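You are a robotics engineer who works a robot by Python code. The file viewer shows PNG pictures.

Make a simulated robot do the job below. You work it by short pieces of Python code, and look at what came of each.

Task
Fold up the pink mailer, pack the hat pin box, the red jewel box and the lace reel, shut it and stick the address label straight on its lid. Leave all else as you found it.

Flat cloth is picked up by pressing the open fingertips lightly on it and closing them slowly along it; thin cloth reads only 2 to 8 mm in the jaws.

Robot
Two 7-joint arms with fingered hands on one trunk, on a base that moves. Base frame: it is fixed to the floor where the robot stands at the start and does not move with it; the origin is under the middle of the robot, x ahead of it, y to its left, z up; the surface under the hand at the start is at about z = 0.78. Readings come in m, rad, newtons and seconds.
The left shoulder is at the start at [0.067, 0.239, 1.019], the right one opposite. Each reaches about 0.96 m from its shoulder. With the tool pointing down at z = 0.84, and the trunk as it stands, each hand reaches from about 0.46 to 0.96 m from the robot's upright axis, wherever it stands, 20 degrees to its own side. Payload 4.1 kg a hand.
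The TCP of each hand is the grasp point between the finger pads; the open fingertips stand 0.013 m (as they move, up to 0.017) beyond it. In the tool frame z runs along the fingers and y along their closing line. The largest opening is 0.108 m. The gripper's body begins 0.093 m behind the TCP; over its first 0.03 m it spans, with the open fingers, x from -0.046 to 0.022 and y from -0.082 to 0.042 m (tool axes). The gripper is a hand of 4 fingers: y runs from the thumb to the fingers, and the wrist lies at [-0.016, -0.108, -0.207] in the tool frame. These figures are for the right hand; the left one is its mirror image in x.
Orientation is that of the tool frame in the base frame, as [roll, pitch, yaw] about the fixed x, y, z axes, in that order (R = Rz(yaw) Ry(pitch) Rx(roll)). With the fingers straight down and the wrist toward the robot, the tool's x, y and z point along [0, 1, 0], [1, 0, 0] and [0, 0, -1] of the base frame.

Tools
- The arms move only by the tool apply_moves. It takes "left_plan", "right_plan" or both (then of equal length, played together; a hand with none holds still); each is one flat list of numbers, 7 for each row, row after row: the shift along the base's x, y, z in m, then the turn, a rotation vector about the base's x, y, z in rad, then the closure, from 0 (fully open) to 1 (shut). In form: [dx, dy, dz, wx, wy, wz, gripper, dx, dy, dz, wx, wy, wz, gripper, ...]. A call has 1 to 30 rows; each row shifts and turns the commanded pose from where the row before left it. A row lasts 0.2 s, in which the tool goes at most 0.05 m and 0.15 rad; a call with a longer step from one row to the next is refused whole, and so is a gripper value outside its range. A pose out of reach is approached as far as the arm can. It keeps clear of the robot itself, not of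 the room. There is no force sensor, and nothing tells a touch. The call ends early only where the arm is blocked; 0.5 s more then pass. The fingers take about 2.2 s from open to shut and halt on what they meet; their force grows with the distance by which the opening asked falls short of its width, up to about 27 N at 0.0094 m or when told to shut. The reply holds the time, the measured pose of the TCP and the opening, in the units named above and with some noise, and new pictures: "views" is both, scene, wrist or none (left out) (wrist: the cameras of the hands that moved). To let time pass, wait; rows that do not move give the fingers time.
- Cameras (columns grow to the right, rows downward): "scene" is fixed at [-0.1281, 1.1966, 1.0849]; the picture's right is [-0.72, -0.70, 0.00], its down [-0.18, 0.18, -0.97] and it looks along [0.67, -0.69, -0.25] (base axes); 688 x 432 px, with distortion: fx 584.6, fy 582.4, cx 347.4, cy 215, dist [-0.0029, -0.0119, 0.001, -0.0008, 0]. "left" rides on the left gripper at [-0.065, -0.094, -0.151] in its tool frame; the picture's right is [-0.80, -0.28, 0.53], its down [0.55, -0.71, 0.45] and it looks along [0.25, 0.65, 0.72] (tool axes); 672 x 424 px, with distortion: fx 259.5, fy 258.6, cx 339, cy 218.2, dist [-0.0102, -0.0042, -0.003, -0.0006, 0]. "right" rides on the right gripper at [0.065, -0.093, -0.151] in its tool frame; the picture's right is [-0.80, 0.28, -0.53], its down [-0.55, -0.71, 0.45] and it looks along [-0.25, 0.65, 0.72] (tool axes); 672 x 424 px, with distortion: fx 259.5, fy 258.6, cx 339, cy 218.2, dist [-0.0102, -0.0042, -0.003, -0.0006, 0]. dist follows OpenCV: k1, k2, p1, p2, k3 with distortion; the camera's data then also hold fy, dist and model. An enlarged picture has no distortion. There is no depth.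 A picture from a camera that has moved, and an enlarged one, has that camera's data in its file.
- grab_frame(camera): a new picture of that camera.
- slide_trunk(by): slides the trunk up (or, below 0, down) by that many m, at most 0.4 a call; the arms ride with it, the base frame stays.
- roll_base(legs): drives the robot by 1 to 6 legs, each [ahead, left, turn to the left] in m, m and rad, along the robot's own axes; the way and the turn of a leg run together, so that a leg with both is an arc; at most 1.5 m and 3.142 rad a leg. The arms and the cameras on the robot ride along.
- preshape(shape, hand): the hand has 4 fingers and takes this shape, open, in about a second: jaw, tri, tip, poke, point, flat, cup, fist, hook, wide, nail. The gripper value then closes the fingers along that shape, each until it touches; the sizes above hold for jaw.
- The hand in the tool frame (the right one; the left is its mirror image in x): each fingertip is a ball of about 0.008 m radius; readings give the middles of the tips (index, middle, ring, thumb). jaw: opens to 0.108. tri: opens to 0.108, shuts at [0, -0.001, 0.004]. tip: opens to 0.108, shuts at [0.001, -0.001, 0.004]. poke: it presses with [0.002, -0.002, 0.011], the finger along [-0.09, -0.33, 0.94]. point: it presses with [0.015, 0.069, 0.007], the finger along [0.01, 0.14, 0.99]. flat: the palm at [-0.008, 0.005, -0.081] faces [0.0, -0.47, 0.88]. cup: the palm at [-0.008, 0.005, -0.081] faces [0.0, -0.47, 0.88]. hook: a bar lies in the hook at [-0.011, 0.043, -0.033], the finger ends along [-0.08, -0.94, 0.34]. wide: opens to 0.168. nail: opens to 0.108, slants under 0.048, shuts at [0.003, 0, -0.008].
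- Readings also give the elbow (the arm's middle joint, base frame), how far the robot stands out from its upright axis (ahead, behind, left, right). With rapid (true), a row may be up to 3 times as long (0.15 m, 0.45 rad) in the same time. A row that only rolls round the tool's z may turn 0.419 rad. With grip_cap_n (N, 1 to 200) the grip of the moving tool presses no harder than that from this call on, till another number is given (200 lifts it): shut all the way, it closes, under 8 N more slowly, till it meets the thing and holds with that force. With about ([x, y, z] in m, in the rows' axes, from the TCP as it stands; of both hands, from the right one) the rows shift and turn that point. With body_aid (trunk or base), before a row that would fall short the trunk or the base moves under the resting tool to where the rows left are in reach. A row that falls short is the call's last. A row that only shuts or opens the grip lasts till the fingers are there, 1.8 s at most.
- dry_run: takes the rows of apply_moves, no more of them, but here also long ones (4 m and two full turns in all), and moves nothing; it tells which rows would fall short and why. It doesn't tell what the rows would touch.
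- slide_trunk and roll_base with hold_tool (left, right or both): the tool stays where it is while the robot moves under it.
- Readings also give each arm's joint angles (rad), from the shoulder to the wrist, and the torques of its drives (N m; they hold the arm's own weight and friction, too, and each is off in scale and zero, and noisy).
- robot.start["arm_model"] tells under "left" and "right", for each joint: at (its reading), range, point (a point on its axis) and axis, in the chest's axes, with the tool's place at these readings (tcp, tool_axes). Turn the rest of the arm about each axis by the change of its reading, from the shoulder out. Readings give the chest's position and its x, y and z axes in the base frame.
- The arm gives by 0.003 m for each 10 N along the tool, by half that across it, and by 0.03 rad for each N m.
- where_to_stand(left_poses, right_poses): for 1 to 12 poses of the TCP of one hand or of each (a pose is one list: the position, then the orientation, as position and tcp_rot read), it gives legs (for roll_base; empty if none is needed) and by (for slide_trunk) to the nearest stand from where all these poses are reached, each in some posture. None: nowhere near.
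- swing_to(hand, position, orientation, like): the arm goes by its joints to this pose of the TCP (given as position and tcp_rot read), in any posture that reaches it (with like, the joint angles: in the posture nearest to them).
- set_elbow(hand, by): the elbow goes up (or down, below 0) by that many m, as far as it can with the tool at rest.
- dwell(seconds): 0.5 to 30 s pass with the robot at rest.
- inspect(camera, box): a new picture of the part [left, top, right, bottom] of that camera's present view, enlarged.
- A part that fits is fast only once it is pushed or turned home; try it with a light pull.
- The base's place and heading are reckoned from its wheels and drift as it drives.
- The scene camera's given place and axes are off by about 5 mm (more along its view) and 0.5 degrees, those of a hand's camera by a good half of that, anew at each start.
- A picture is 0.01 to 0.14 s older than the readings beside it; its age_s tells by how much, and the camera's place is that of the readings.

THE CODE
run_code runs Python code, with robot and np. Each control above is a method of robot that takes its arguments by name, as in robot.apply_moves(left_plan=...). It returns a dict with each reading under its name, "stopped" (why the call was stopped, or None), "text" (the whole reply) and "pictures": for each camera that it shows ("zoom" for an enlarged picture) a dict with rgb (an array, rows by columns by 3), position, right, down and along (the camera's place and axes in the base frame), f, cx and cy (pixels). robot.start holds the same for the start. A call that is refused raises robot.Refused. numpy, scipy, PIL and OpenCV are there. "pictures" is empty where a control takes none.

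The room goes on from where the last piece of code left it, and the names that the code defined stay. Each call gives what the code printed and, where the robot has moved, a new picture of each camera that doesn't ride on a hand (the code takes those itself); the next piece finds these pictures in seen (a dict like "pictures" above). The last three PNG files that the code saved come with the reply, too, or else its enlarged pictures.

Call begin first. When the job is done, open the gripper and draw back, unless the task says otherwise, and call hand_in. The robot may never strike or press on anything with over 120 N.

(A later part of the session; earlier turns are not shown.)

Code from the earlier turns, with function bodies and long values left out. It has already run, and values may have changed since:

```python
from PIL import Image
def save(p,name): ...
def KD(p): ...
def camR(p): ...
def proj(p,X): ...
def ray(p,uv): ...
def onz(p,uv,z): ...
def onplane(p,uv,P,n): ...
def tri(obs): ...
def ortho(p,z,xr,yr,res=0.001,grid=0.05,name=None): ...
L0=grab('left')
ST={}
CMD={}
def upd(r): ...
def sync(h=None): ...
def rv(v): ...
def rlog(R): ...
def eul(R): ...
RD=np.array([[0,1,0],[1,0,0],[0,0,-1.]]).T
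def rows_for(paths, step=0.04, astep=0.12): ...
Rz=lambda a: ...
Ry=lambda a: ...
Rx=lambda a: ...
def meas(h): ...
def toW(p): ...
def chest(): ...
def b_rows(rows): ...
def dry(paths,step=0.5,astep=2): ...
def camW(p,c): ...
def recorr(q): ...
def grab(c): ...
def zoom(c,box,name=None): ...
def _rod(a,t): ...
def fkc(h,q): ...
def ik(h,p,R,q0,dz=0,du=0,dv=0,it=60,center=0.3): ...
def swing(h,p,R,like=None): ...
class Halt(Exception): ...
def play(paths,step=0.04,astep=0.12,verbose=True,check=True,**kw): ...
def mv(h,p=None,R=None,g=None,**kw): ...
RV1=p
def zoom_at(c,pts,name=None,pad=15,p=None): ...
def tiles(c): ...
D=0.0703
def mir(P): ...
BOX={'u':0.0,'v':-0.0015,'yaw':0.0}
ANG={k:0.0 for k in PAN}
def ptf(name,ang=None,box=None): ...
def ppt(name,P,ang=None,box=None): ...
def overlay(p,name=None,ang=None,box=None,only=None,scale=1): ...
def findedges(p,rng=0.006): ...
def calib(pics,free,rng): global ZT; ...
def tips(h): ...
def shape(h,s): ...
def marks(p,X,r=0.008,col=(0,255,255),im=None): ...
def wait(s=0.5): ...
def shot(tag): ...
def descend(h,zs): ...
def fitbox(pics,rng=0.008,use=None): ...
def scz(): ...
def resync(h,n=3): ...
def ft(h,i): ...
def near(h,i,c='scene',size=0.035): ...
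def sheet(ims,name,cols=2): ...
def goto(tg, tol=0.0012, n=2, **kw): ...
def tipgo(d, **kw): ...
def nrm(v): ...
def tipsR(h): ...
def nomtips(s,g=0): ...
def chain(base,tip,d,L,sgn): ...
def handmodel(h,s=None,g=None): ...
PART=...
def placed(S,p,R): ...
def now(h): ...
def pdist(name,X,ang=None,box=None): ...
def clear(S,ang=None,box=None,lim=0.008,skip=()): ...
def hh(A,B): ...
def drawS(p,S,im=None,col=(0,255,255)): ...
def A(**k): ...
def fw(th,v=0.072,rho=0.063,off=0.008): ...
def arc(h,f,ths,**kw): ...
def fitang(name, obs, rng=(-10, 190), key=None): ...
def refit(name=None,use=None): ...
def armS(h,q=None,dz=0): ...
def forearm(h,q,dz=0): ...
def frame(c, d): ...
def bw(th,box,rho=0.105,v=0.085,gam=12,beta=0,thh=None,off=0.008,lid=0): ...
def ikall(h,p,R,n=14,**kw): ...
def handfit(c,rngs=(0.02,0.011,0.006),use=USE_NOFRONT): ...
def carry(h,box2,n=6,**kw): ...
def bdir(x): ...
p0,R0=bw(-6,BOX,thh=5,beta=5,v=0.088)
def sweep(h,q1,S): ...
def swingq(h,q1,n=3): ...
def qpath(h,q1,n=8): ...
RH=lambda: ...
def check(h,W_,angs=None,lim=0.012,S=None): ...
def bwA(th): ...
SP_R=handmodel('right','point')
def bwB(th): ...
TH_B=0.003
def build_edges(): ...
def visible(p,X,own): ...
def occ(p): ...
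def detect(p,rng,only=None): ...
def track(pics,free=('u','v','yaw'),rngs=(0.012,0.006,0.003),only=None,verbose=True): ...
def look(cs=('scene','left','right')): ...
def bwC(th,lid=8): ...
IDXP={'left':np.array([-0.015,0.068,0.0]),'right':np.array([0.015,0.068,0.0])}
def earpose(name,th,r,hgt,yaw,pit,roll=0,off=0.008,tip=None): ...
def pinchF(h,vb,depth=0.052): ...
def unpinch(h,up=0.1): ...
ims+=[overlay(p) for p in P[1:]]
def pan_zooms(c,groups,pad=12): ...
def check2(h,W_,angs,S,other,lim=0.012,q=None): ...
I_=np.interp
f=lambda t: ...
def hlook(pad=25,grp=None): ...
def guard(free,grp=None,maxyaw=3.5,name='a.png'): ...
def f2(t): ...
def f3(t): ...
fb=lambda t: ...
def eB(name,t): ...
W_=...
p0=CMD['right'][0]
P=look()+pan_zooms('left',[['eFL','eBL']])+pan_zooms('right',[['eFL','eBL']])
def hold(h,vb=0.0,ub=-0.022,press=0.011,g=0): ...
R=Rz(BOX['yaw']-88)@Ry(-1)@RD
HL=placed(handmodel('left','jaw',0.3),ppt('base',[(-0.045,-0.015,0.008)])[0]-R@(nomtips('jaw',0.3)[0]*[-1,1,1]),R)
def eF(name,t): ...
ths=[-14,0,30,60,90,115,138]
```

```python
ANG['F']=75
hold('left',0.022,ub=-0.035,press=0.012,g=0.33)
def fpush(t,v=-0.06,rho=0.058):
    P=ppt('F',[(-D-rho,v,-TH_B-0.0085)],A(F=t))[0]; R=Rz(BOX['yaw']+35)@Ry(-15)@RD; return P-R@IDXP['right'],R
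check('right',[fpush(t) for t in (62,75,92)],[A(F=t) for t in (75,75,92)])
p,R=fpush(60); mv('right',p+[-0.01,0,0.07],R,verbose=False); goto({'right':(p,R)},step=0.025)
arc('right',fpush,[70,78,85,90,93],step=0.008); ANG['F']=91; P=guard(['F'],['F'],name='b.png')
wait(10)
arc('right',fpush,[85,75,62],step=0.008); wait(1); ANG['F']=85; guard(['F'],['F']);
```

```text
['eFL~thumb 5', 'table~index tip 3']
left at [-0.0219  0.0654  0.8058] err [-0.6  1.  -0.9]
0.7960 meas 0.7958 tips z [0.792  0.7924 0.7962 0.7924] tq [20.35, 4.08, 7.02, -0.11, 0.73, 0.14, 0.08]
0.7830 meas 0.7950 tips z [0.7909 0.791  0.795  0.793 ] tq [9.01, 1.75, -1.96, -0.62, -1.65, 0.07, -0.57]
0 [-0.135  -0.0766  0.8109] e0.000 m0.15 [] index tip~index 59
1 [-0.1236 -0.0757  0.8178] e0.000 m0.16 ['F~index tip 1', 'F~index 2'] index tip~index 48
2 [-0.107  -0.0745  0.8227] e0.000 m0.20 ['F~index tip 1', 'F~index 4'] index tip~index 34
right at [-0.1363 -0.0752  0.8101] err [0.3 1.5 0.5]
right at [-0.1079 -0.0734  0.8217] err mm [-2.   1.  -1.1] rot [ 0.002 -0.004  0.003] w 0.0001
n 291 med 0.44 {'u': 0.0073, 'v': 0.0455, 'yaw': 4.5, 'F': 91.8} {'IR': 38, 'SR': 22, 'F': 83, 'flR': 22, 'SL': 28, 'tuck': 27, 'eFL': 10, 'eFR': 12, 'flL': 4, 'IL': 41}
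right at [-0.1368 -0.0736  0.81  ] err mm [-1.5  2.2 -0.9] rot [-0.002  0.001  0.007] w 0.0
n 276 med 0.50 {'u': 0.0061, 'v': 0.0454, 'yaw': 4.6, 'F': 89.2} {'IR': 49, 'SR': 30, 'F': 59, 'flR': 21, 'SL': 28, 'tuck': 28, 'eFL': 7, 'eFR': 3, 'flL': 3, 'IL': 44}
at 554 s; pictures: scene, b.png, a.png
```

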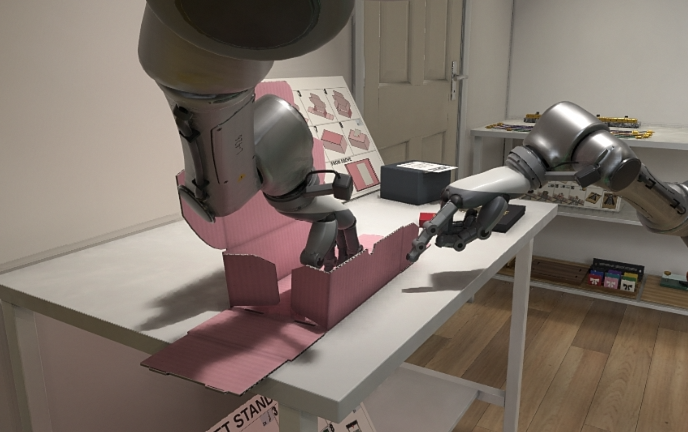

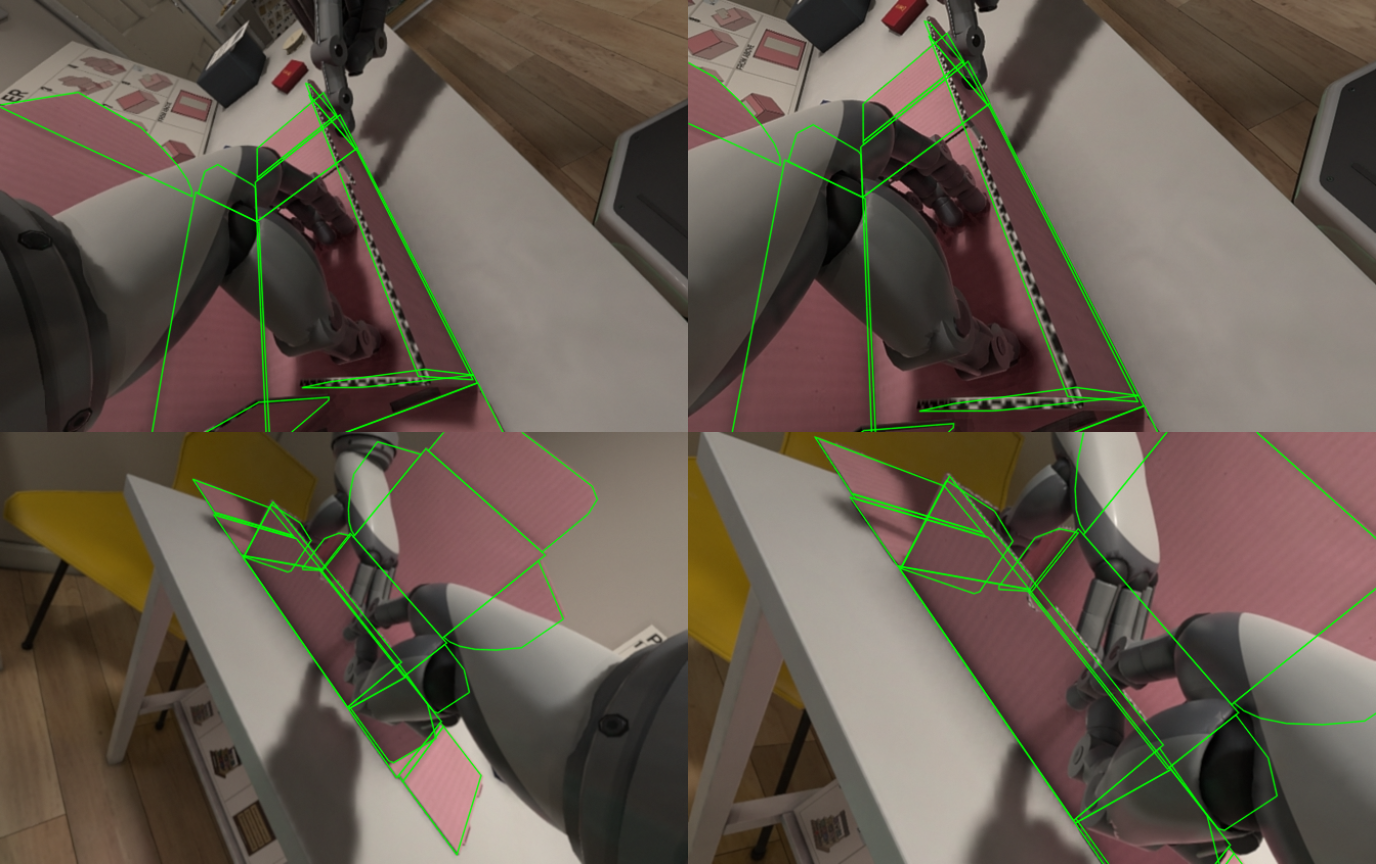

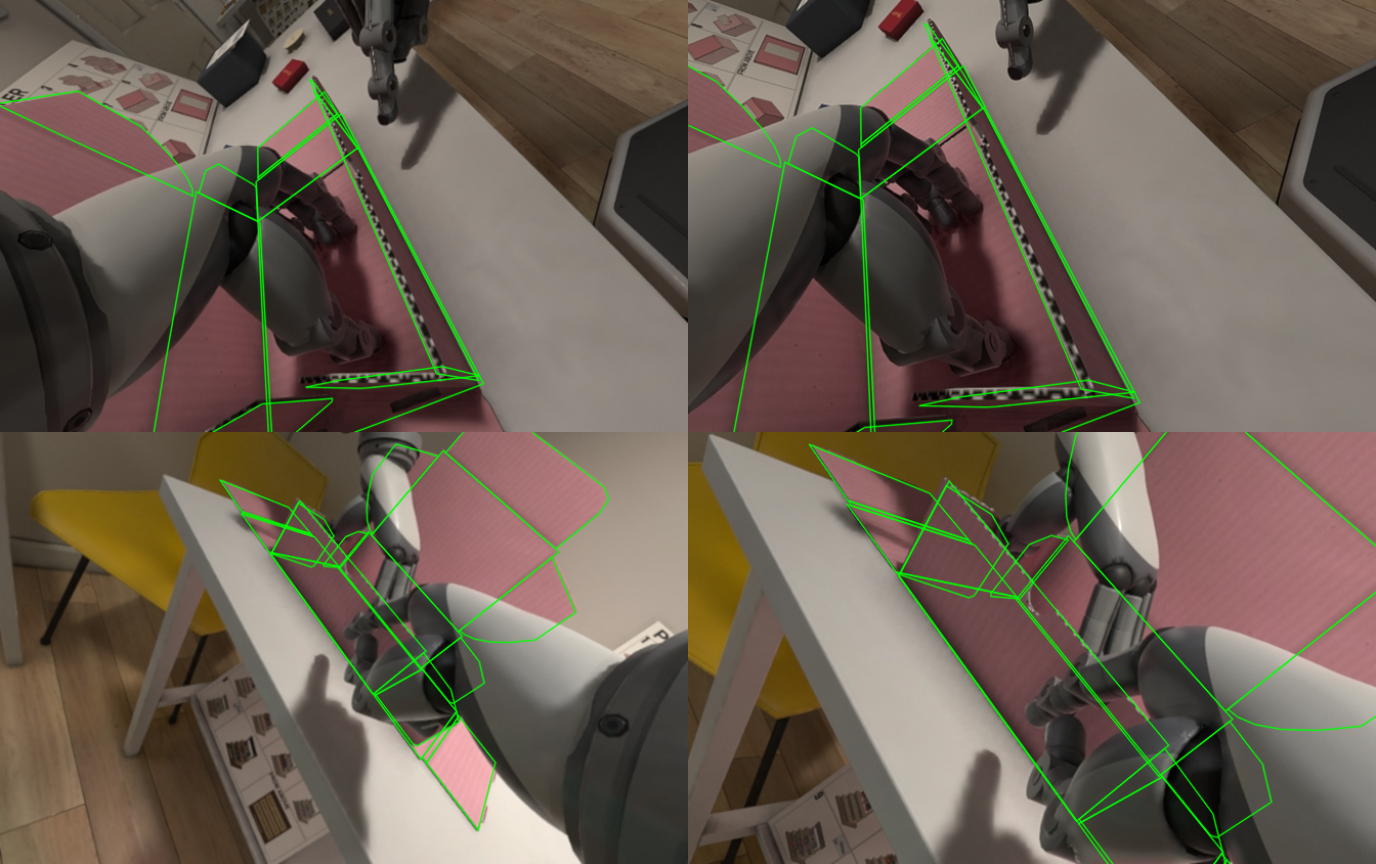

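```python
ANG['F']=88
upd(robot.set_elbow(hand='right',by=0.08)); print(toW(ST['right_elbow']),ST['right_joint angles'])
f=lambda t: eF('eFR',t)
p,R=f(-16); W_=[(CMD['right'][0]+[-0.01,-0.03,0.03],CMD['right'][1],None),(p+bdir([-0.01,-0.01,0.05]),R,None)]; check('right',W_+[(p,R)])
play({'right':W_},step=0.03,verbose=False); goto({'right':(p+[0,0,0.001],R)},step=0.02)
arc('right',f,[-8,0,10,20,30,40,50,60],step=0.01); ANG['eFR']=56; guard(['F','eFR'],['eFR']);
```

```text
[-0.3735 -0.492   0.908 ] [0.49, 0.829, -1.035, 2.372, 0.204, -1.073, 0.834]
0 [-0.1452 -0.1059  0.8409] e0.000 m0.06 [] index tip~index 85
1 [-0.1193 -0.1798  0.8257] e0.000 m0.18 [] index tip~index 129
2 [-0.1101 -0.169   0.7757] e0.000 m0.30 [] index tip~index 120
right at [-0.1087 -0.1692  0.7776] err [ 1.4 -0.1  0.9]
right at [-0.0264 -0.1571  0.7814] err mm [2.2 1.3 1.8] rot [ 0.002 -0.005 -0.002] w 0.0
n 243 med 0.55 {'u': 0.0064, 'v': 0.0438, 'yaw': 4.6, 'F': 88.4, 'eFR': 58.2} {'IR': 32, 'SR': 46, 'F': 42, 'eFR': 25, 'eBL': 2, 'flR': 29, 'SL': 15, 'tuck': 23, 'eFL': 4, 'flL': 11, 'IL': 9}
at 563 s; pictures: scene, a.png
```

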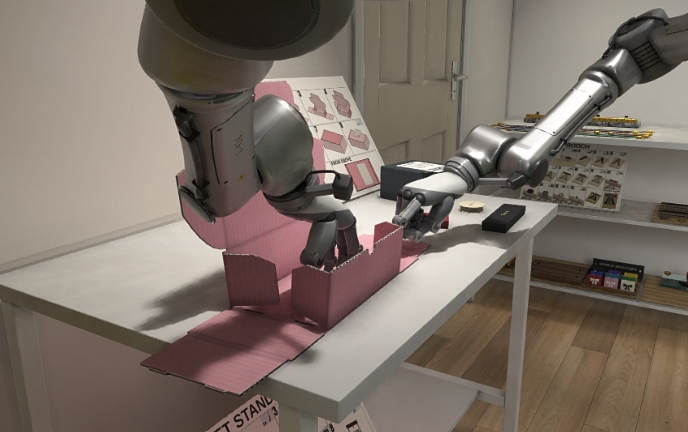

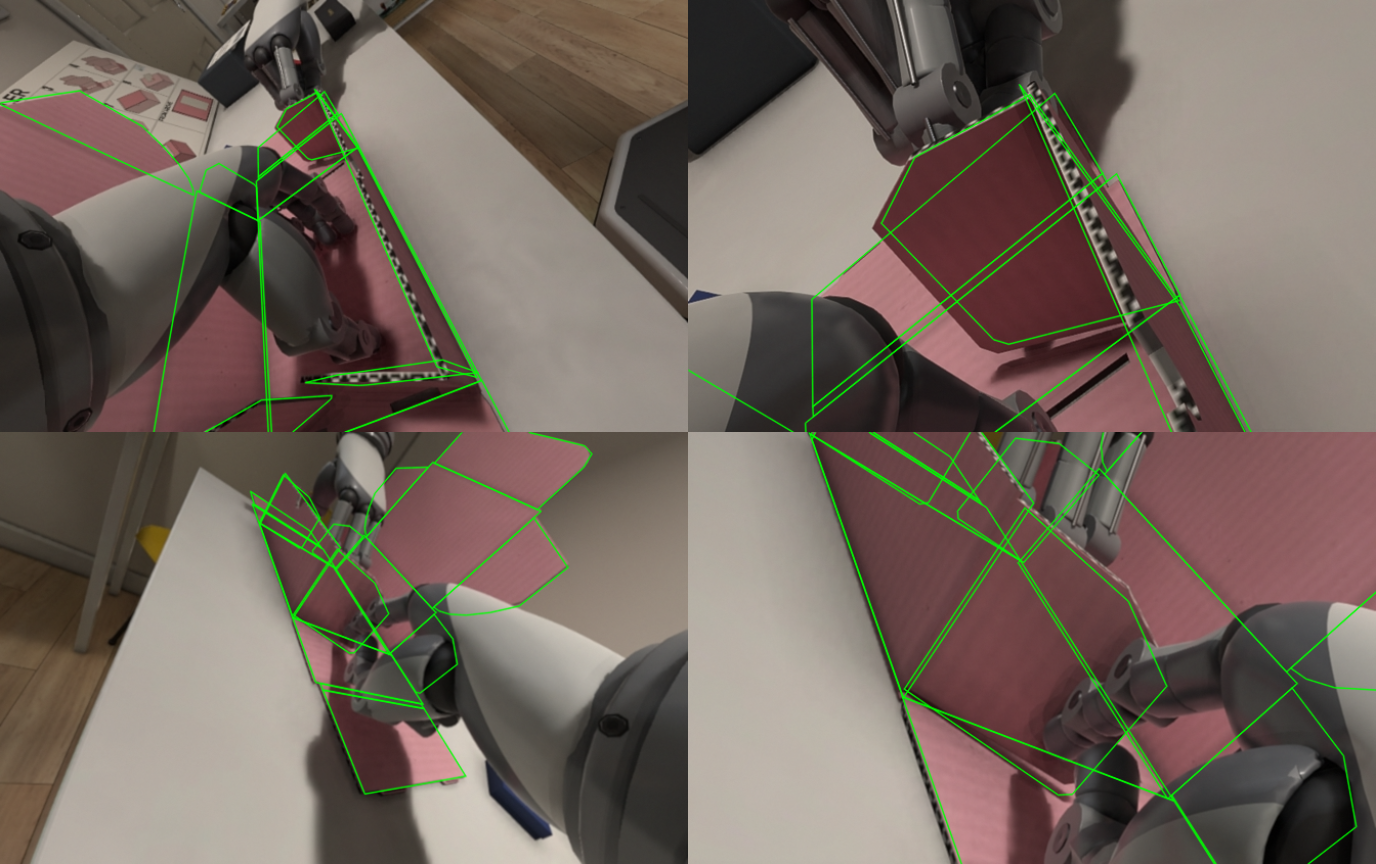

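```python
def low(h):
    X=np.vstack([now(h)[now(h)[:,4]>=5],forearm(h,None)]); m=(X[:,0]+X[:,3]>-0.154)&(X[:,1]-X[:,3]<0.256)
    print(h,'elbow',toW(ST[h+'_elbow']),'lowest arm part over table %.3f'%((X[m,2]-X[m,3]).min() if m.any() else 9),ST[h+'_joint angles'])
low('right')
arc('right',f,[70,80,90,100],step=0.01); low('right')
arc('right',f,[110,120,130,138],step=0.01); ANG['eFR']=136; guard(['F','eFR'],['eFR'],name='b.png')
arc('right',f,[125,110,95,82,72],step=0.012); wait(1); ANG['eFR']=98; guard(['F','eFR'],['eFR']); low('right')
```

```text
right elbow [-0.2988 -0.5319  1.1079] lowest arm part over table 0.863 [1.091, 1.154, -1.674, 1.922, 0.916, 0.049, 0.307]
right at [ 0.0054 -0.1289  0.7883] err mm [0.1 0.6 0.8] rot [-0.003 -0.001 -0.001] w 0.0
right elbow [-0.1983 -0.4076  1.1964] lowest arm part over table 0.881 [1.599, 0.84, -2.375, 1.534, 0.646, 0.641, 0.696]
right at [ 0.005  -0.0994  0.7968] err mm [ 2.1  0.  -0.3] rot [ 0.003 -0.007 -0.006] w 0.1036
n 141 med 0.50 {'u': 0.0061, 'v': 0.0476, 'yaw': 4.3, 'F': 79.5, 'eFR': 132.5} {'eFL': 12, 'eFR': 27, 'SL': 3, 'flR': 16, 'IR': 20, 'tuck': 14, 'SR': 18, 'eBR': 7, 'flL': 19}
right at [-0.0196 -0.147   0.7891] err mm [0.6 2.1 0.9] rot [ 0.002 -0.004 -0.005] w 0.1036
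n 246 med 0.70 {'u': 0.0064, 'v': 0.0437, 'yaw': 4.4, 'F': 80.4, 'eFR': 95.1} {'eFL': 14, 'eFR': 28, 'eBL': 1, 'flR': 24, 'SL': 22, 'tuck': 46, 'IR': 32, 'SR': 18, 'F': 32, 'flL': 13, 'IL': 11}
right elbow [-0.2651 -0.5112  1.142 ] lowest arm part over table 0.865 [1.292, 1.096, -1.934, 1.777, 0.517, 0.274, 0.733]
at 570 s; pictures: scene, b.png, a.png
```

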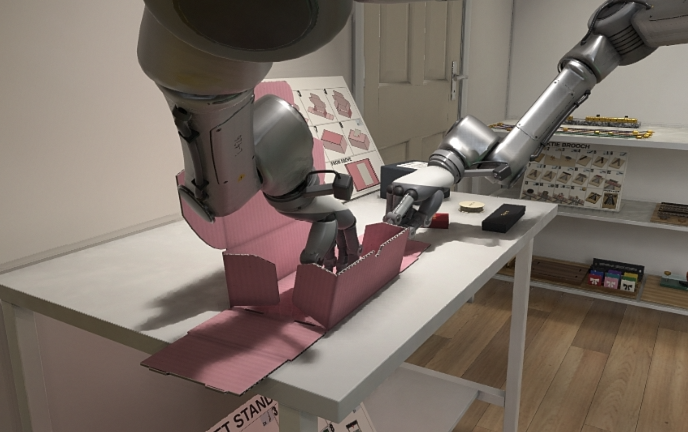

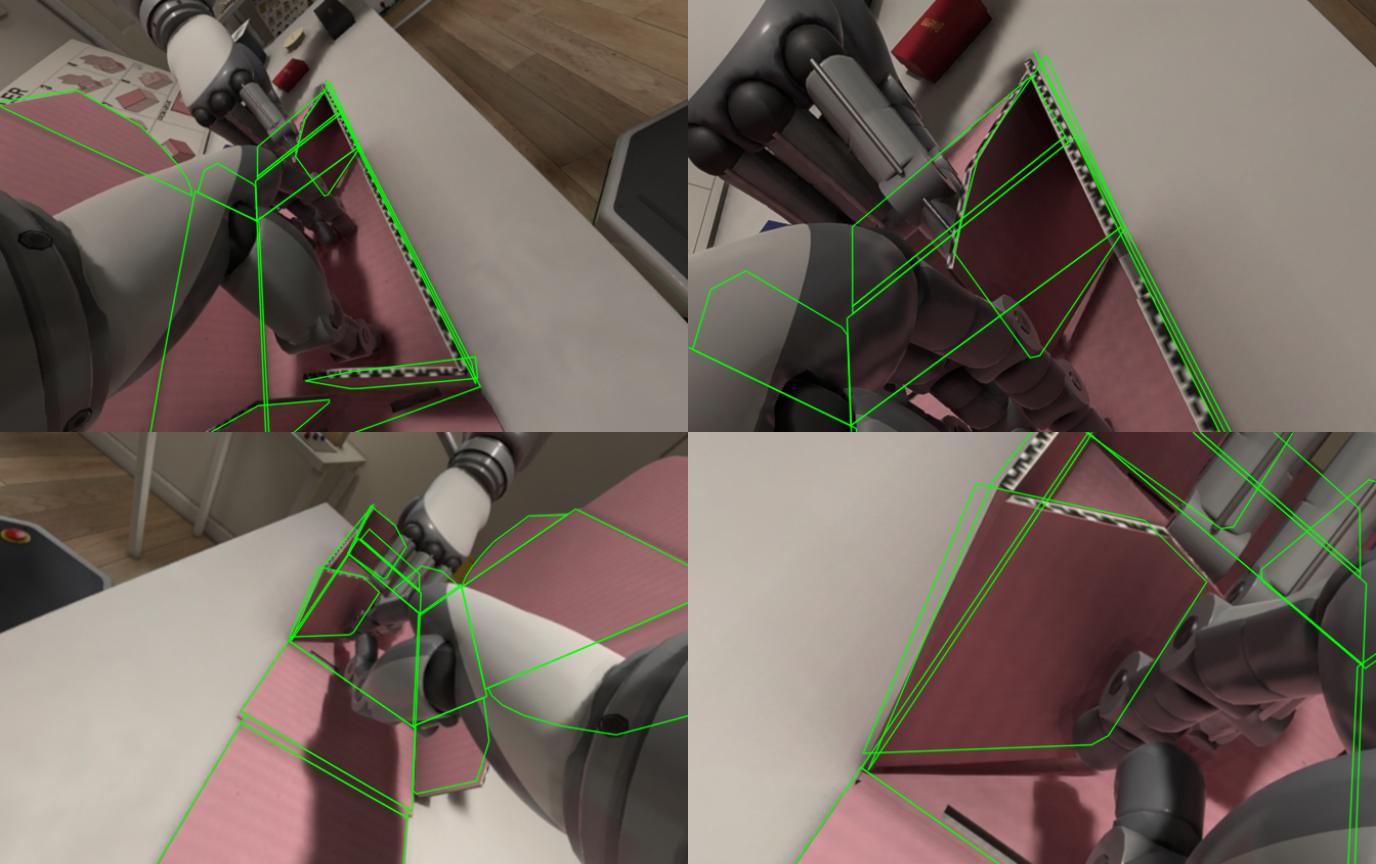

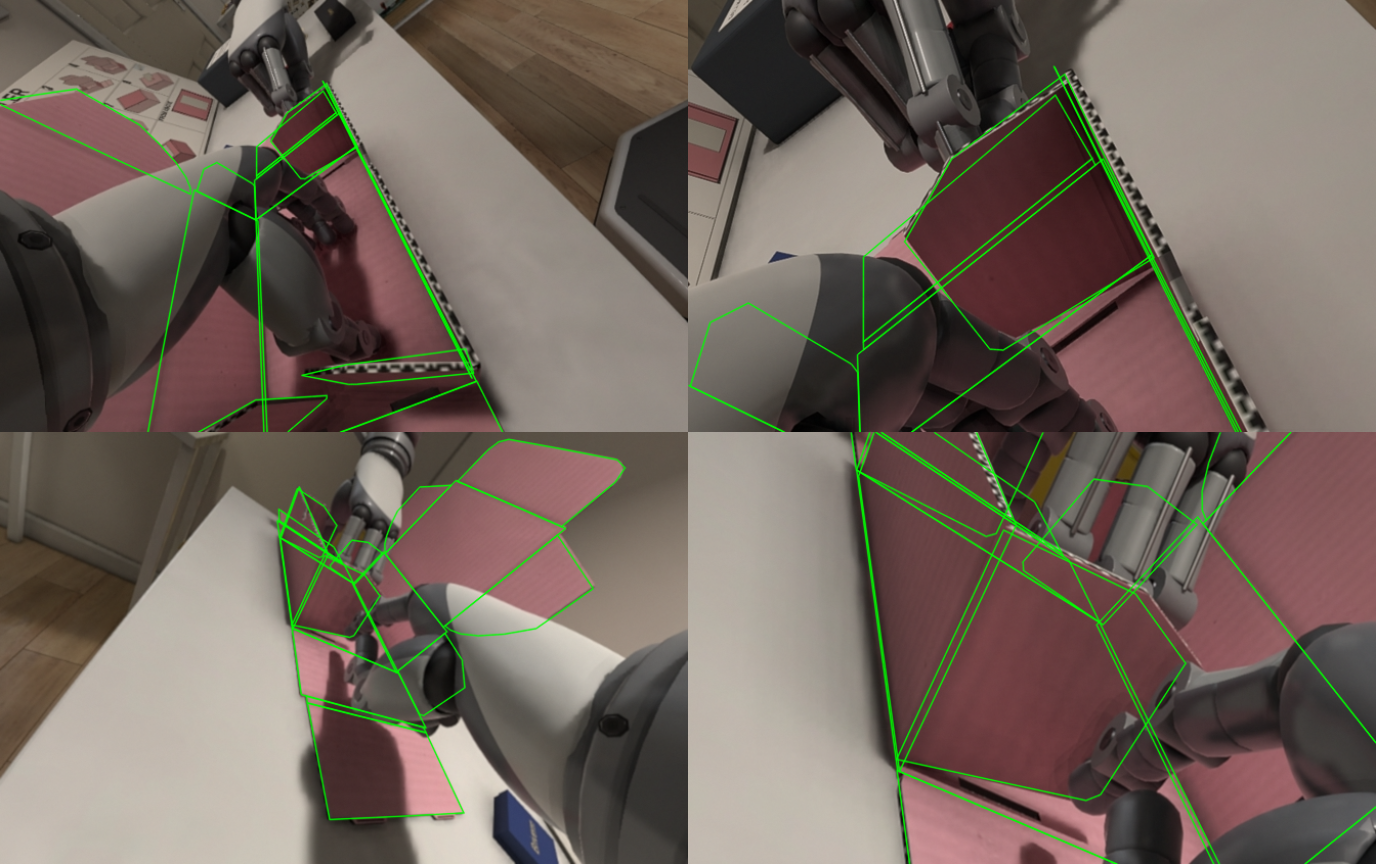

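```python
ANG.update(eFR=95,F=79)
recorr(RV1); L0w=camW(L0,'left'); R0w=camW(R0,'right')
ZI=zoom('scene',[310,150,540,295],'b.png')
ims=[ortho(p,0.80,(-0.2,0.3),(-0.68,-0.14),res=0.0008) for p in (RV1,ZI)]
Image.fromarray(np.hstack(ims)).save('a.png')
```

```text
Traceback (most recent call last):
  File "code94", line 3, in <module>
    recorr(RV1); L0w=camW(L0,'left'); R0w=camW(R0,'right')
                                          ~~~~^^^^^^^^^^^^
  File "code12", line 29, in camW
    q=dict(p); q['cam']=c; q['pos0']=toW(p['position']); R=camR(p)@RW; q['R0']=R
ValueError: dictionary update sequence element #0 has length 3; 2 is required
at 570 s; pictures: none, as the robot has not moved
```

```python
ZI=zoom('scene',[310,150,540,295],'b.png')
ims=[ortho(p,0.80,(-0.2,0.3),(-0.68,-0.14),res=0.0008) for p in (RV1,L0w)]
Image.fromarray(np.hstack(ims)).save('a.png')
```

```text
at 570 s; pictures: b.png, a.png
```

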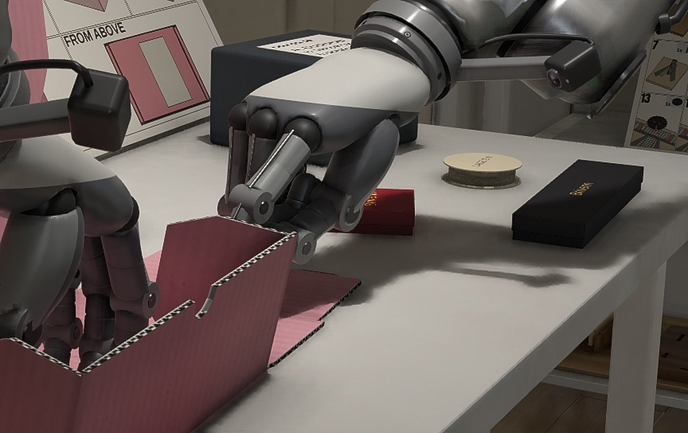

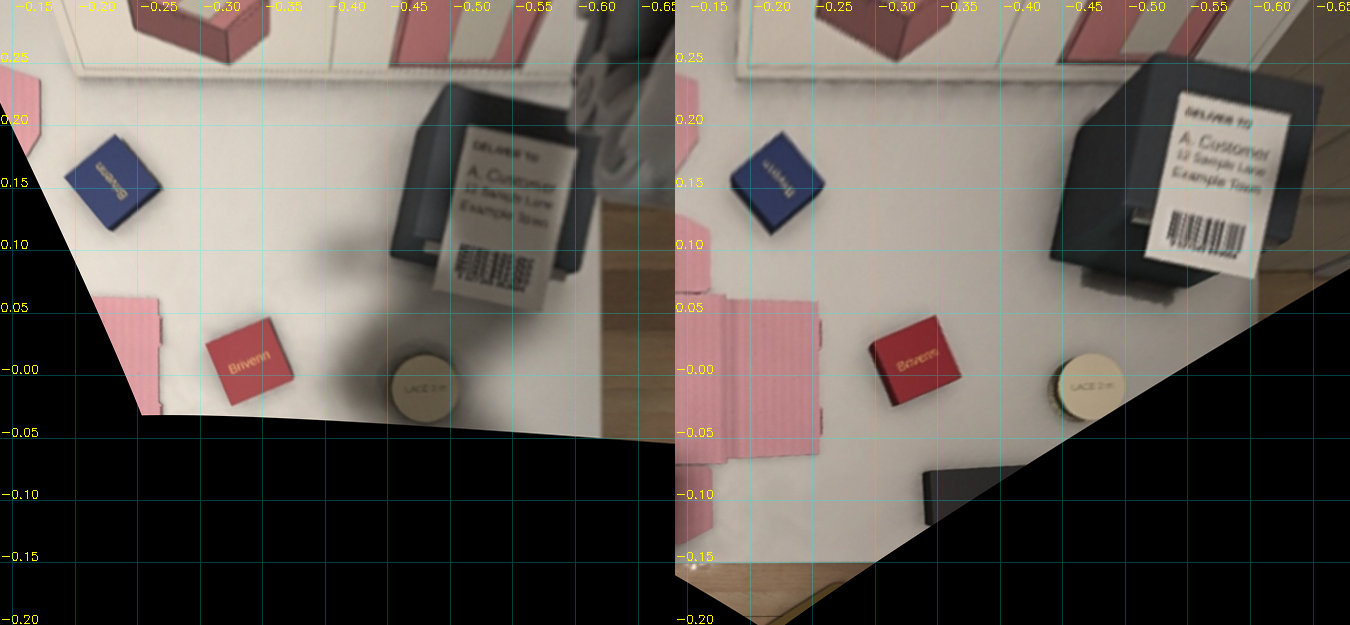

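```python
OBS={'blue':((0.156,-0.23,0.791),(0.029,0.029,0.012),40),'red':((0.011,-0.34,0.791),(0.029,0.029,0.012),21),'reel':((-0.01,-0.48,0.79),(0.028,0.028,0.011),0),
     'pin':((-0.095,-0.425,0.791),(0.025,0.08,0.012),3),'disp':((0.14,-0.515,0.82),(0.075,0.065,0.042),-12),'card':((0.345,-0.41,0.92),(0.10,0.22,0.14),0)}
_clear0=clear
def clear(S,ang=None,box=None,lim=0.008,skip=()):
    out=_clear0(S,ang,box,lim,skip)
    for k,(c,hf,yw) in OBS.items():
        L=np.abs((S[:,:3]-c)@Rz(yw))-hf; d=np.linalg.norm(np.maximum(L,0),axis=1)-S[:,3]; i=d.argmin()
        if d[i]<max(lim,0.02): out.append('!%s~%s %.0f'%(k,PART[S[i,4]],d[i]*1e3))
    return out
def eB(name,t): return earpose(name,t,I_(t,[0,90,140],[0.054,0.05,0.048]),I_(t,[0,140],[0.024,0.022]),I_(t,[0,40,90,140],[-76,-74,-68,-60]),I_(t,[0,60,110,140],[-18,-20,-18,-16]))
fb=lambda t: eB('eBR',t); p0=CMD['right'][0]; p,R=fb(-18)
W_=[(p0+bdir([0,-0.025,0.02]),CMD['right'][1],None),(p0+bdir([0.03,-0.07,0.06]),R,None),(p+bdir([0.0,-0.045,0.06]),R,None),(p+bdir([0.0,-0.035,0.02]),R,None),(p,R,None)]
check('right',W_); ths=[0,20,45,80,110,139]
check('right',[fb(t) for t in ths],[A(eBR=max(t,0)) for t in ths]); print(dry({'right':W_+[(*fb(t),None) for t in ths]}))
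```

```text
0 [-0.0183 -0.1739  0.8082] e0.000 m0.55 [] index tip~index 100
1 [ 0.0151 -0.2165  0.8482] e0.000 m0.27 [] index tip~ring 144
2 [ 0.1237 -0.2128  0.8424] e0.000 m0.20 [] index tip~ring 169
3 [ 0.123  -0.2028  0.8024] e0.000 m0.22 [] index tip~ring 160
4 [ 0.1203 -0.1679  0.7824] e0.000 m0.24 ['eBR~index 9', '!blue~ring 18'] index tip~ring 134
0 [ 0.1046 -0.1747  0.784 ] e0.000 m0.24 ['eBR~index tip -1', 'eBR~index -6'] index tip~ring 130
1 [ 0.0848 -0.1752  0.7847] e0.000 m0.28 ['eBR~index tip -1', 'eBR~index -2'] index tip~ring 120
2 [ 0.0616 -0.1669  0.7854] e0.000 m0.34 ['eBR~index tip -1', 'eBR~index 1'] index tip~ring 104
3 [ 0.0369 -0.143   0.787 ] e0.000 m0.44 ['eBR~index tip -0', 'eBR~index 3'] index tip~ring 76
4 [ 0.0282 -0.1171  0.7881] e0.000 m0.56 ['eBR~index tip 0', 'eBR~index 4'] index~ring 51
5 [ 0.0316 -0.0939  0.7888] e0.000 m0.67 ['eBR~index tip 0', 'eBR~index 4'] index~ring 34
every row is in reach
at 570 s; pictures: scene
```

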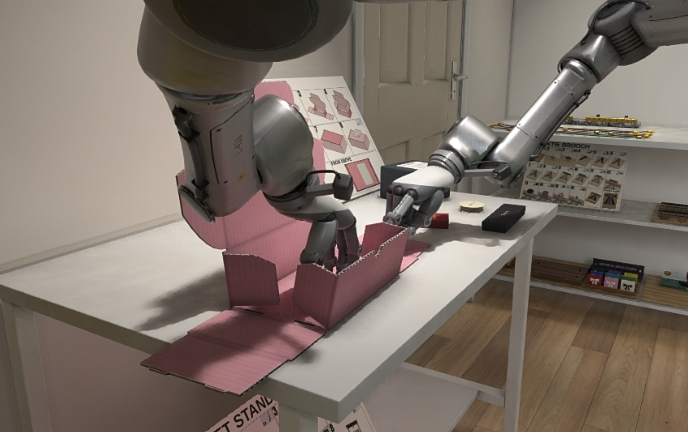

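```python
play({'right':W_[:3]},step=0.03,verbose=False); low('right'); goto({'right':W_[3][:2]},step=0.02); play({'right':W_[4:]},step=0.012); low('right')
arc('right',fb,[-8,0,10,20,30,40,50,60],step=0.01); ANG.update(eBR=57,B=87); guard(['B','eBR'],['eBR']); low('right')
```

```text
right elbow [-0.1992 -0.4107  1.1462] lowest arm part over table 0.912 [1.459, 0.805, -2.231, 0.915, 0.396, 1.014, 1.084]
right at [ 0.122  -0.2028  0.8029] err [-1.   0.   0.5]
right at [ 0.1199 -0.1679  0.7826] err mm [-0.4  0.   0.2] rot [0.003 0.006 0.007] w 0.1036
right elbow [-0.1881 -0.3835  1.1044] lowest arm part over table 0.852 [1.368, 0.7, -2.189, 0.86, 0.407, 0.951, 1.052]
right at [ 0.0502 -0.1583  0.7855] err mm [ 1.  -0.4 -0.1] rot [0.002 0.001 0.002] w 0.1036
n 129 med 0.44 {'u': 0.0064, 'v': 0.0453, 'yaw': 4.4, 'B': 90.9, 'eBR': 59.1} {'eFL': 12, 'eFR': 15, 'eBL': 2, 'flR': 28, 'SL': 3, 'SR': 12, 'eBR': 6, 'flL': 15, 'IR': 31}
right elbow [-0.2272 -0.4616  1.1331] lowest arm part over table 0.852 [1.347, 0.941, -2.026, 1.388, 0.368, 0.579, 0.949]
at 578 s; pictures: scene, a.png
```

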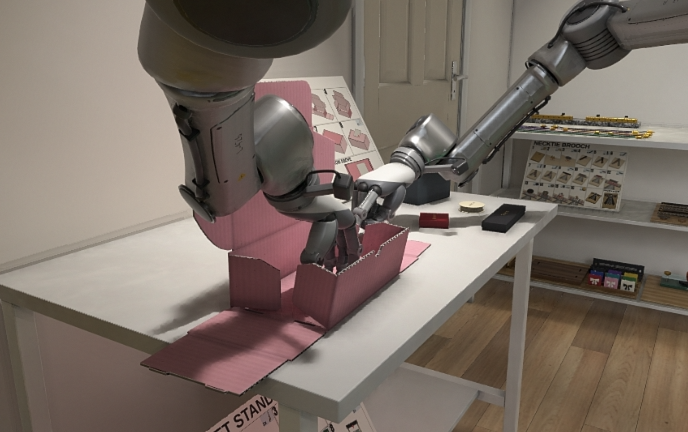

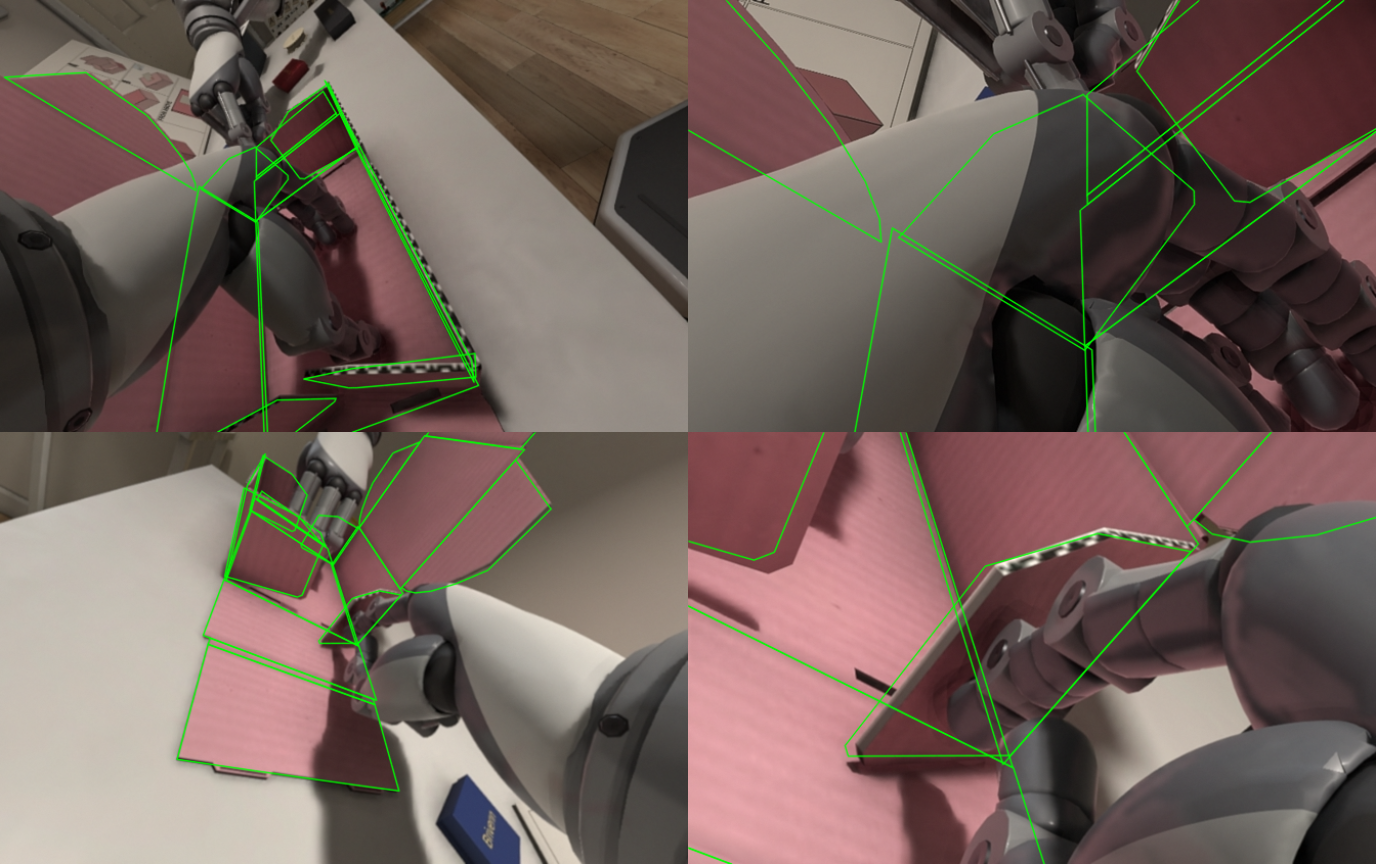

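```python
ANG['B']=85
arc('right',fb,[70,80,90,100,110,120,130,137],step=0.01); wait(2)
arc('right',fb,[125,110,95,82,72],step=0.012); ANG.update(eBR=98,B=82)
p0=CMD['right'][0]; play({'right':[(p0+bdir([0,-0.03,0.02]),None,None),(p0+bdir([-0.03,-0.06,0.12]),None,None),([-0.05,-0.2,0.98],Rz(45)@RD,None)]},step=0.03,verbose=False); low('right')
p0=CMD['left'][0]; play({'left':[(p0+[0,0,0.02],None,None),(p0+[0,0,0.13],None,None),([-0.04,0.30,0.98],Rz(-50)@RD,None)]},step=0.025,verbose=False)
P=look()+pan_zooms('left',[['eFL','eBL'],['eFR','eBR']])+pan_zooms('right',[['eFR','eBR']]); track(P,('u','v','yaw','F','B','lid','eFL','eBL','eFR','eBR')); sheet([overlay(p) for p in P],'a.png')
```

```text
right at [ 0.0293 -0.094   0.7882] err mm [-1.5 -0.2 -0.3] rot [0.009 0.003 0.001] w 0.0
right at [ 0.0405 -0.1475  0.7858] err mm [-0.5  0.3 -0.3] rot [0.002 0.003 0.002] w 0.0
right elbow [-0.3249 -0.4719  1.3785] lowest arm part over table 1.096 [2.189, 1.194, -2.553, 1.937, -0.534, 0.201, 2.494]
n 673 med 1.05 {'u': 0.0069, 'v': 0.0436, 'yaw': 4.3, 'F': 80.2, 'B': 85.2, 'lid': -2.9, 'eFL': 109.2, 'eBL': 100.6, 'eFR': 95.2, 'eBR': 96.5} {'tuck': 87, 'IR': 107, 'SR': 74, 'F': 40, 'eBR': 44, 'eFR': 26, 'flL': 37, 'IL': 77, 'flR': 69, 'SL': 75, 'eFL': 11, 'eBL': 16}
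at 592 s; pictures: scene, a.png
```

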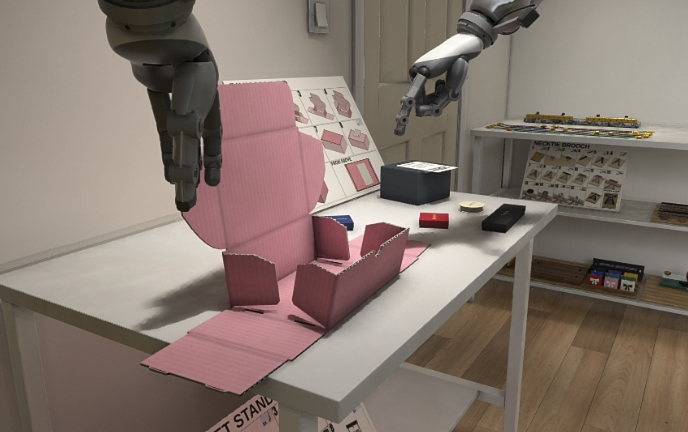

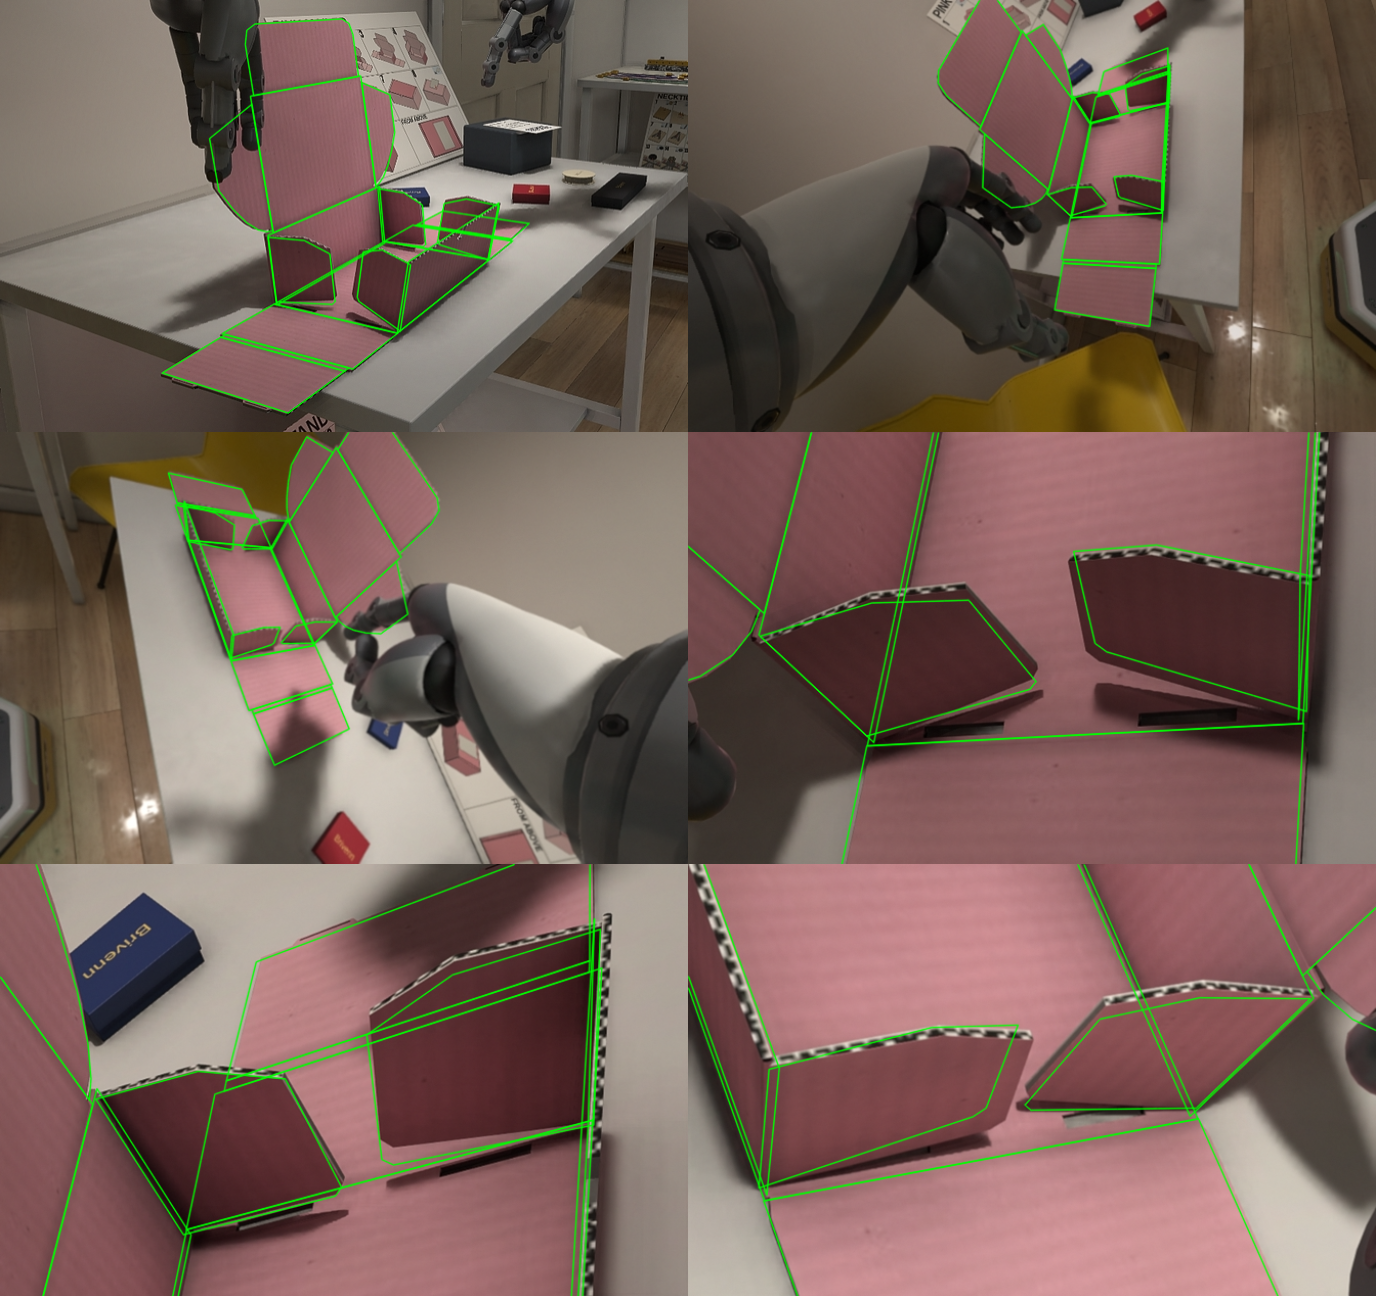

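```python
ANG.update(F=78,B=82,lid=0,eFL=106,eBL=104)
mv('right',[-0.06,-0.25,1.05],Rz(45)@RD,verbose=False)
q,e,m,el=ik('right',CMD['right'][0],CMD['right'][1],np.array([1.5,1.2,-1.3,2.1,1.4,-0.8,0.6]),center=0); print(np.round(q,2),e,m,el,ST['right_joint angles'])
sweep('right',q,SP_R)
swing('right',*CMD['right'],like=q)
```

```text
[ 1.5   1.51 -1.29  2.22  1.65 -0.88  0.32] 1.8716371828826782e-16 0.29463044164464325 [-0.3766 -0.5726  1.2593] [2.293, 1.391, -2.494, 1.888, -0.686, 0.476, 2.578]
0.0 [-0.0629 -0.2509  1.0487] minz 1.041 index tip~index 427
0.12 [-0.0345 -0.194   1.0935] minz 1.103 index tip~index 380
0.25 [-0.0036 -0.1679  1.1369] minz 1.158 index tip~index 376
0.38 [ 0.0256 -0.1685  1.1659] minz 1.173 index tip~index 398
0.5 [ 0.0464 -0.1864  1.1725] minz 1.174 index tip~index 426
0.62 [ 0.0518 -0.2106  1.1561] minz 1.177 index tip~index 445
0.75 [ 0.0363 -0.2318  1.123 ] minz 1.139 index tip~index 447
0.88 [-0.0018 -0.2449  1.084 ] minz 1.088 index tip~index 438
1.0 [-0.06 -0.25  1.05] minz 1.042 index tip~index 427
right swung [-0.0605 -0.2491  1.05  ] [1.477, 1.52, -1.251, 2.229, 1.646, -0.894, 0.328] None
at 597 s; pictures: scene
```

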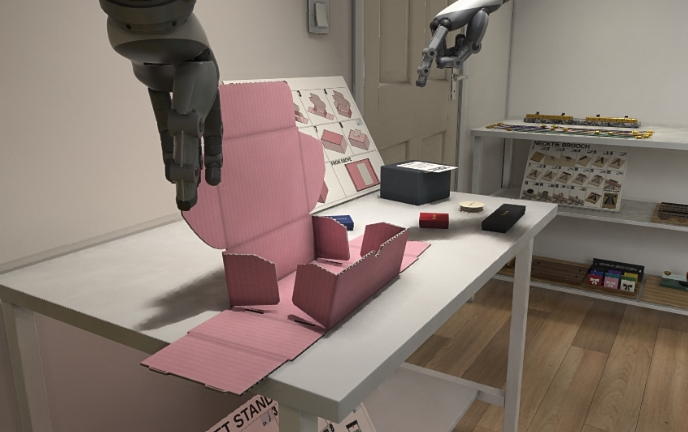

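```python
shape('right','jaw'); mv('right',[-0.04,-0.12,0.97],Rz(70)@RD,0.5,verbose=False)
hold('right',-0.012,ub=-0.025,press=0.012,g=0.52)
mv('left',g=0,verbose=False)
MIDL=np.array([0.010,0.0615,0.004])
Rl=Rz(BOX['yaw']-90)@RD
W_=[(ppt('base',[P])[0]-Rl@MIDL,Rl,None) for P in [(0.002,0.064,0.13),(0.002,0.064,0.042),(0.002,0.085,0.042),(0.002,0.106,0.042),(0.002,0.08,0.042),(0.002,0.07,0.13)]]
check('left',W_)
Rf=Rz(BOX['yaw']-25)@Ry(-12)@RD
W2=[(ppt('F',[(-D-0.055,0.07,-TH_B-0.009)],A(F=t))[0]-Rf@MIDL+[0,0,dz],Rf,None) for t,dz in [(62,0.09),(62,0),(80,0),(92,0),(65,0),(62,0.09)]]
check('left',W2,[A(F=t) for t in (78,78,80,92,88,88)])
```

```text
['eFR~thumb tip 11', 'eFR~thumb -8', 'table~index tip 3']
right at [-0.0065 -0.003   0.8075] err [0.3 0.4 0.6]
0.7960 meas 0.7964 tips z [0.7918 0.7936 0.7963 0.7922] tq [22.69, 7.06, 9.62, 2.1, -0.7, 0.78, -0.05]
0.7830 meas 0.7959 tips z [0.7928 0.7929 0.7957 0.7934] tq [12.24, 4.61, 0.08, -1.28, -1.2, -0.37, -0.68]
0 [-0.0105  0.1681  0.9175] e0.000 m0.72 [] index tip~palm 61
1 [-0.0105  0.1681  0.8295] e0.000 m0.72 [] ring~ring 34
2 [-0.0121  0.1891  0.8295] e0.000 m0.73 ['eBL~middle tip 2', 'eBL~middle 4', 'eBL~ring tip -4', 'eBL~ring -3', 'eFL~index tip -7', 'eFL~index -6', 'eFL~middle tip 9', 'eFL~middle 10'] ring~ring 55
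3 [-0.0136  0.21    0.8295] e0.000 m0.74 ['eBL~middle tip 10', 'eBL~middle 8', 'eBL~ring tip 5', 'eBL~ring 1', 'eFL~index tip 8', 'eFL~index 4'] ring~ring 76
4 [-0.0117  0.1841  0.8295] e0.000 m0.73 ['eBL~middle tip 5', 'eBL~middle 7', 'eBL~ring tip 1', 'eBL~ring 2', 'eFL~index tip -2', 'eFL~index -2', 'eFL~middle tip 10'] ring~ring 50
5 [-0.0109  0.1741  0.9175] e0.000 m0.72 [] index tip~palm 67
0 [-0.164   0.1177  0.9068] e0.033 m0.00 [] index tip~palm 92
1 [-0.164   0.1177  0.8168] e0.000 m0.01 ['F~middle 11', 'F~ring tip 8', 'F~ring 4'] index~index 84
2 [-0.1489  0.1188  0.8255] e0.000 m0.01 ['F~index tip 9', 'F~index 5', 'F~middle tip 0', 'F~middle -4', 'F~ring tip -7', 'F~ring -9', 'eFL~ring tip 9', 'eFL~ring 7'] index tip~index 72
3 [-0.1376  0.1197  0.8285] e0.000 m0.02 ['F~index tip 9', 'F~index 9', 'F~middle tip 0', 'F~middle 0', 'F~ring tip -6', 'F~ring -6', 'eFL~ring tip 9', 'eFL~ring 9'] index tip~index 63
4 [-0.1617  0.1179  0.8185] e0.000 m0.01 [] index~index 83
5 [-0.164   0.1177  0.9068] e0.033 m0.00 [] index tip~palm 92
at 611 s; pictures: scene
```

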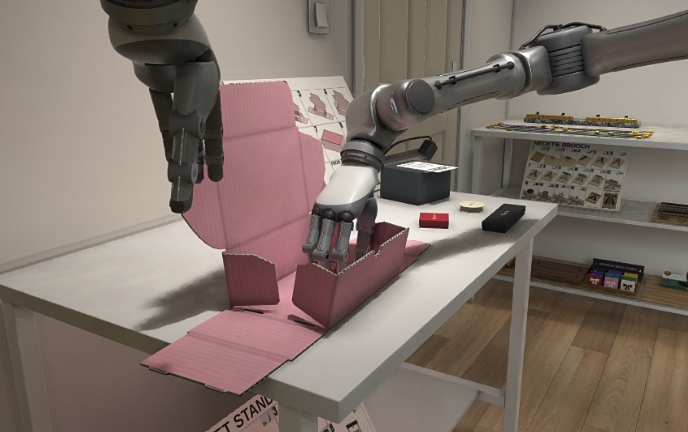

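```python
Z=pan_zooms('left',[['eFR','eBR']])+pan_zooms('scene',[['eFR','eBR']])+[occ(grab('right'))]; sheet([overlay(Z[0]),Z[1]['rgb'],overlay(Z[2])],'a.png'); print(clear(now('right'),skip=['base']))
```

```text
['eFR~thumb -5', 'table~index tip 3']
at 611 s; pictures: a.png
```

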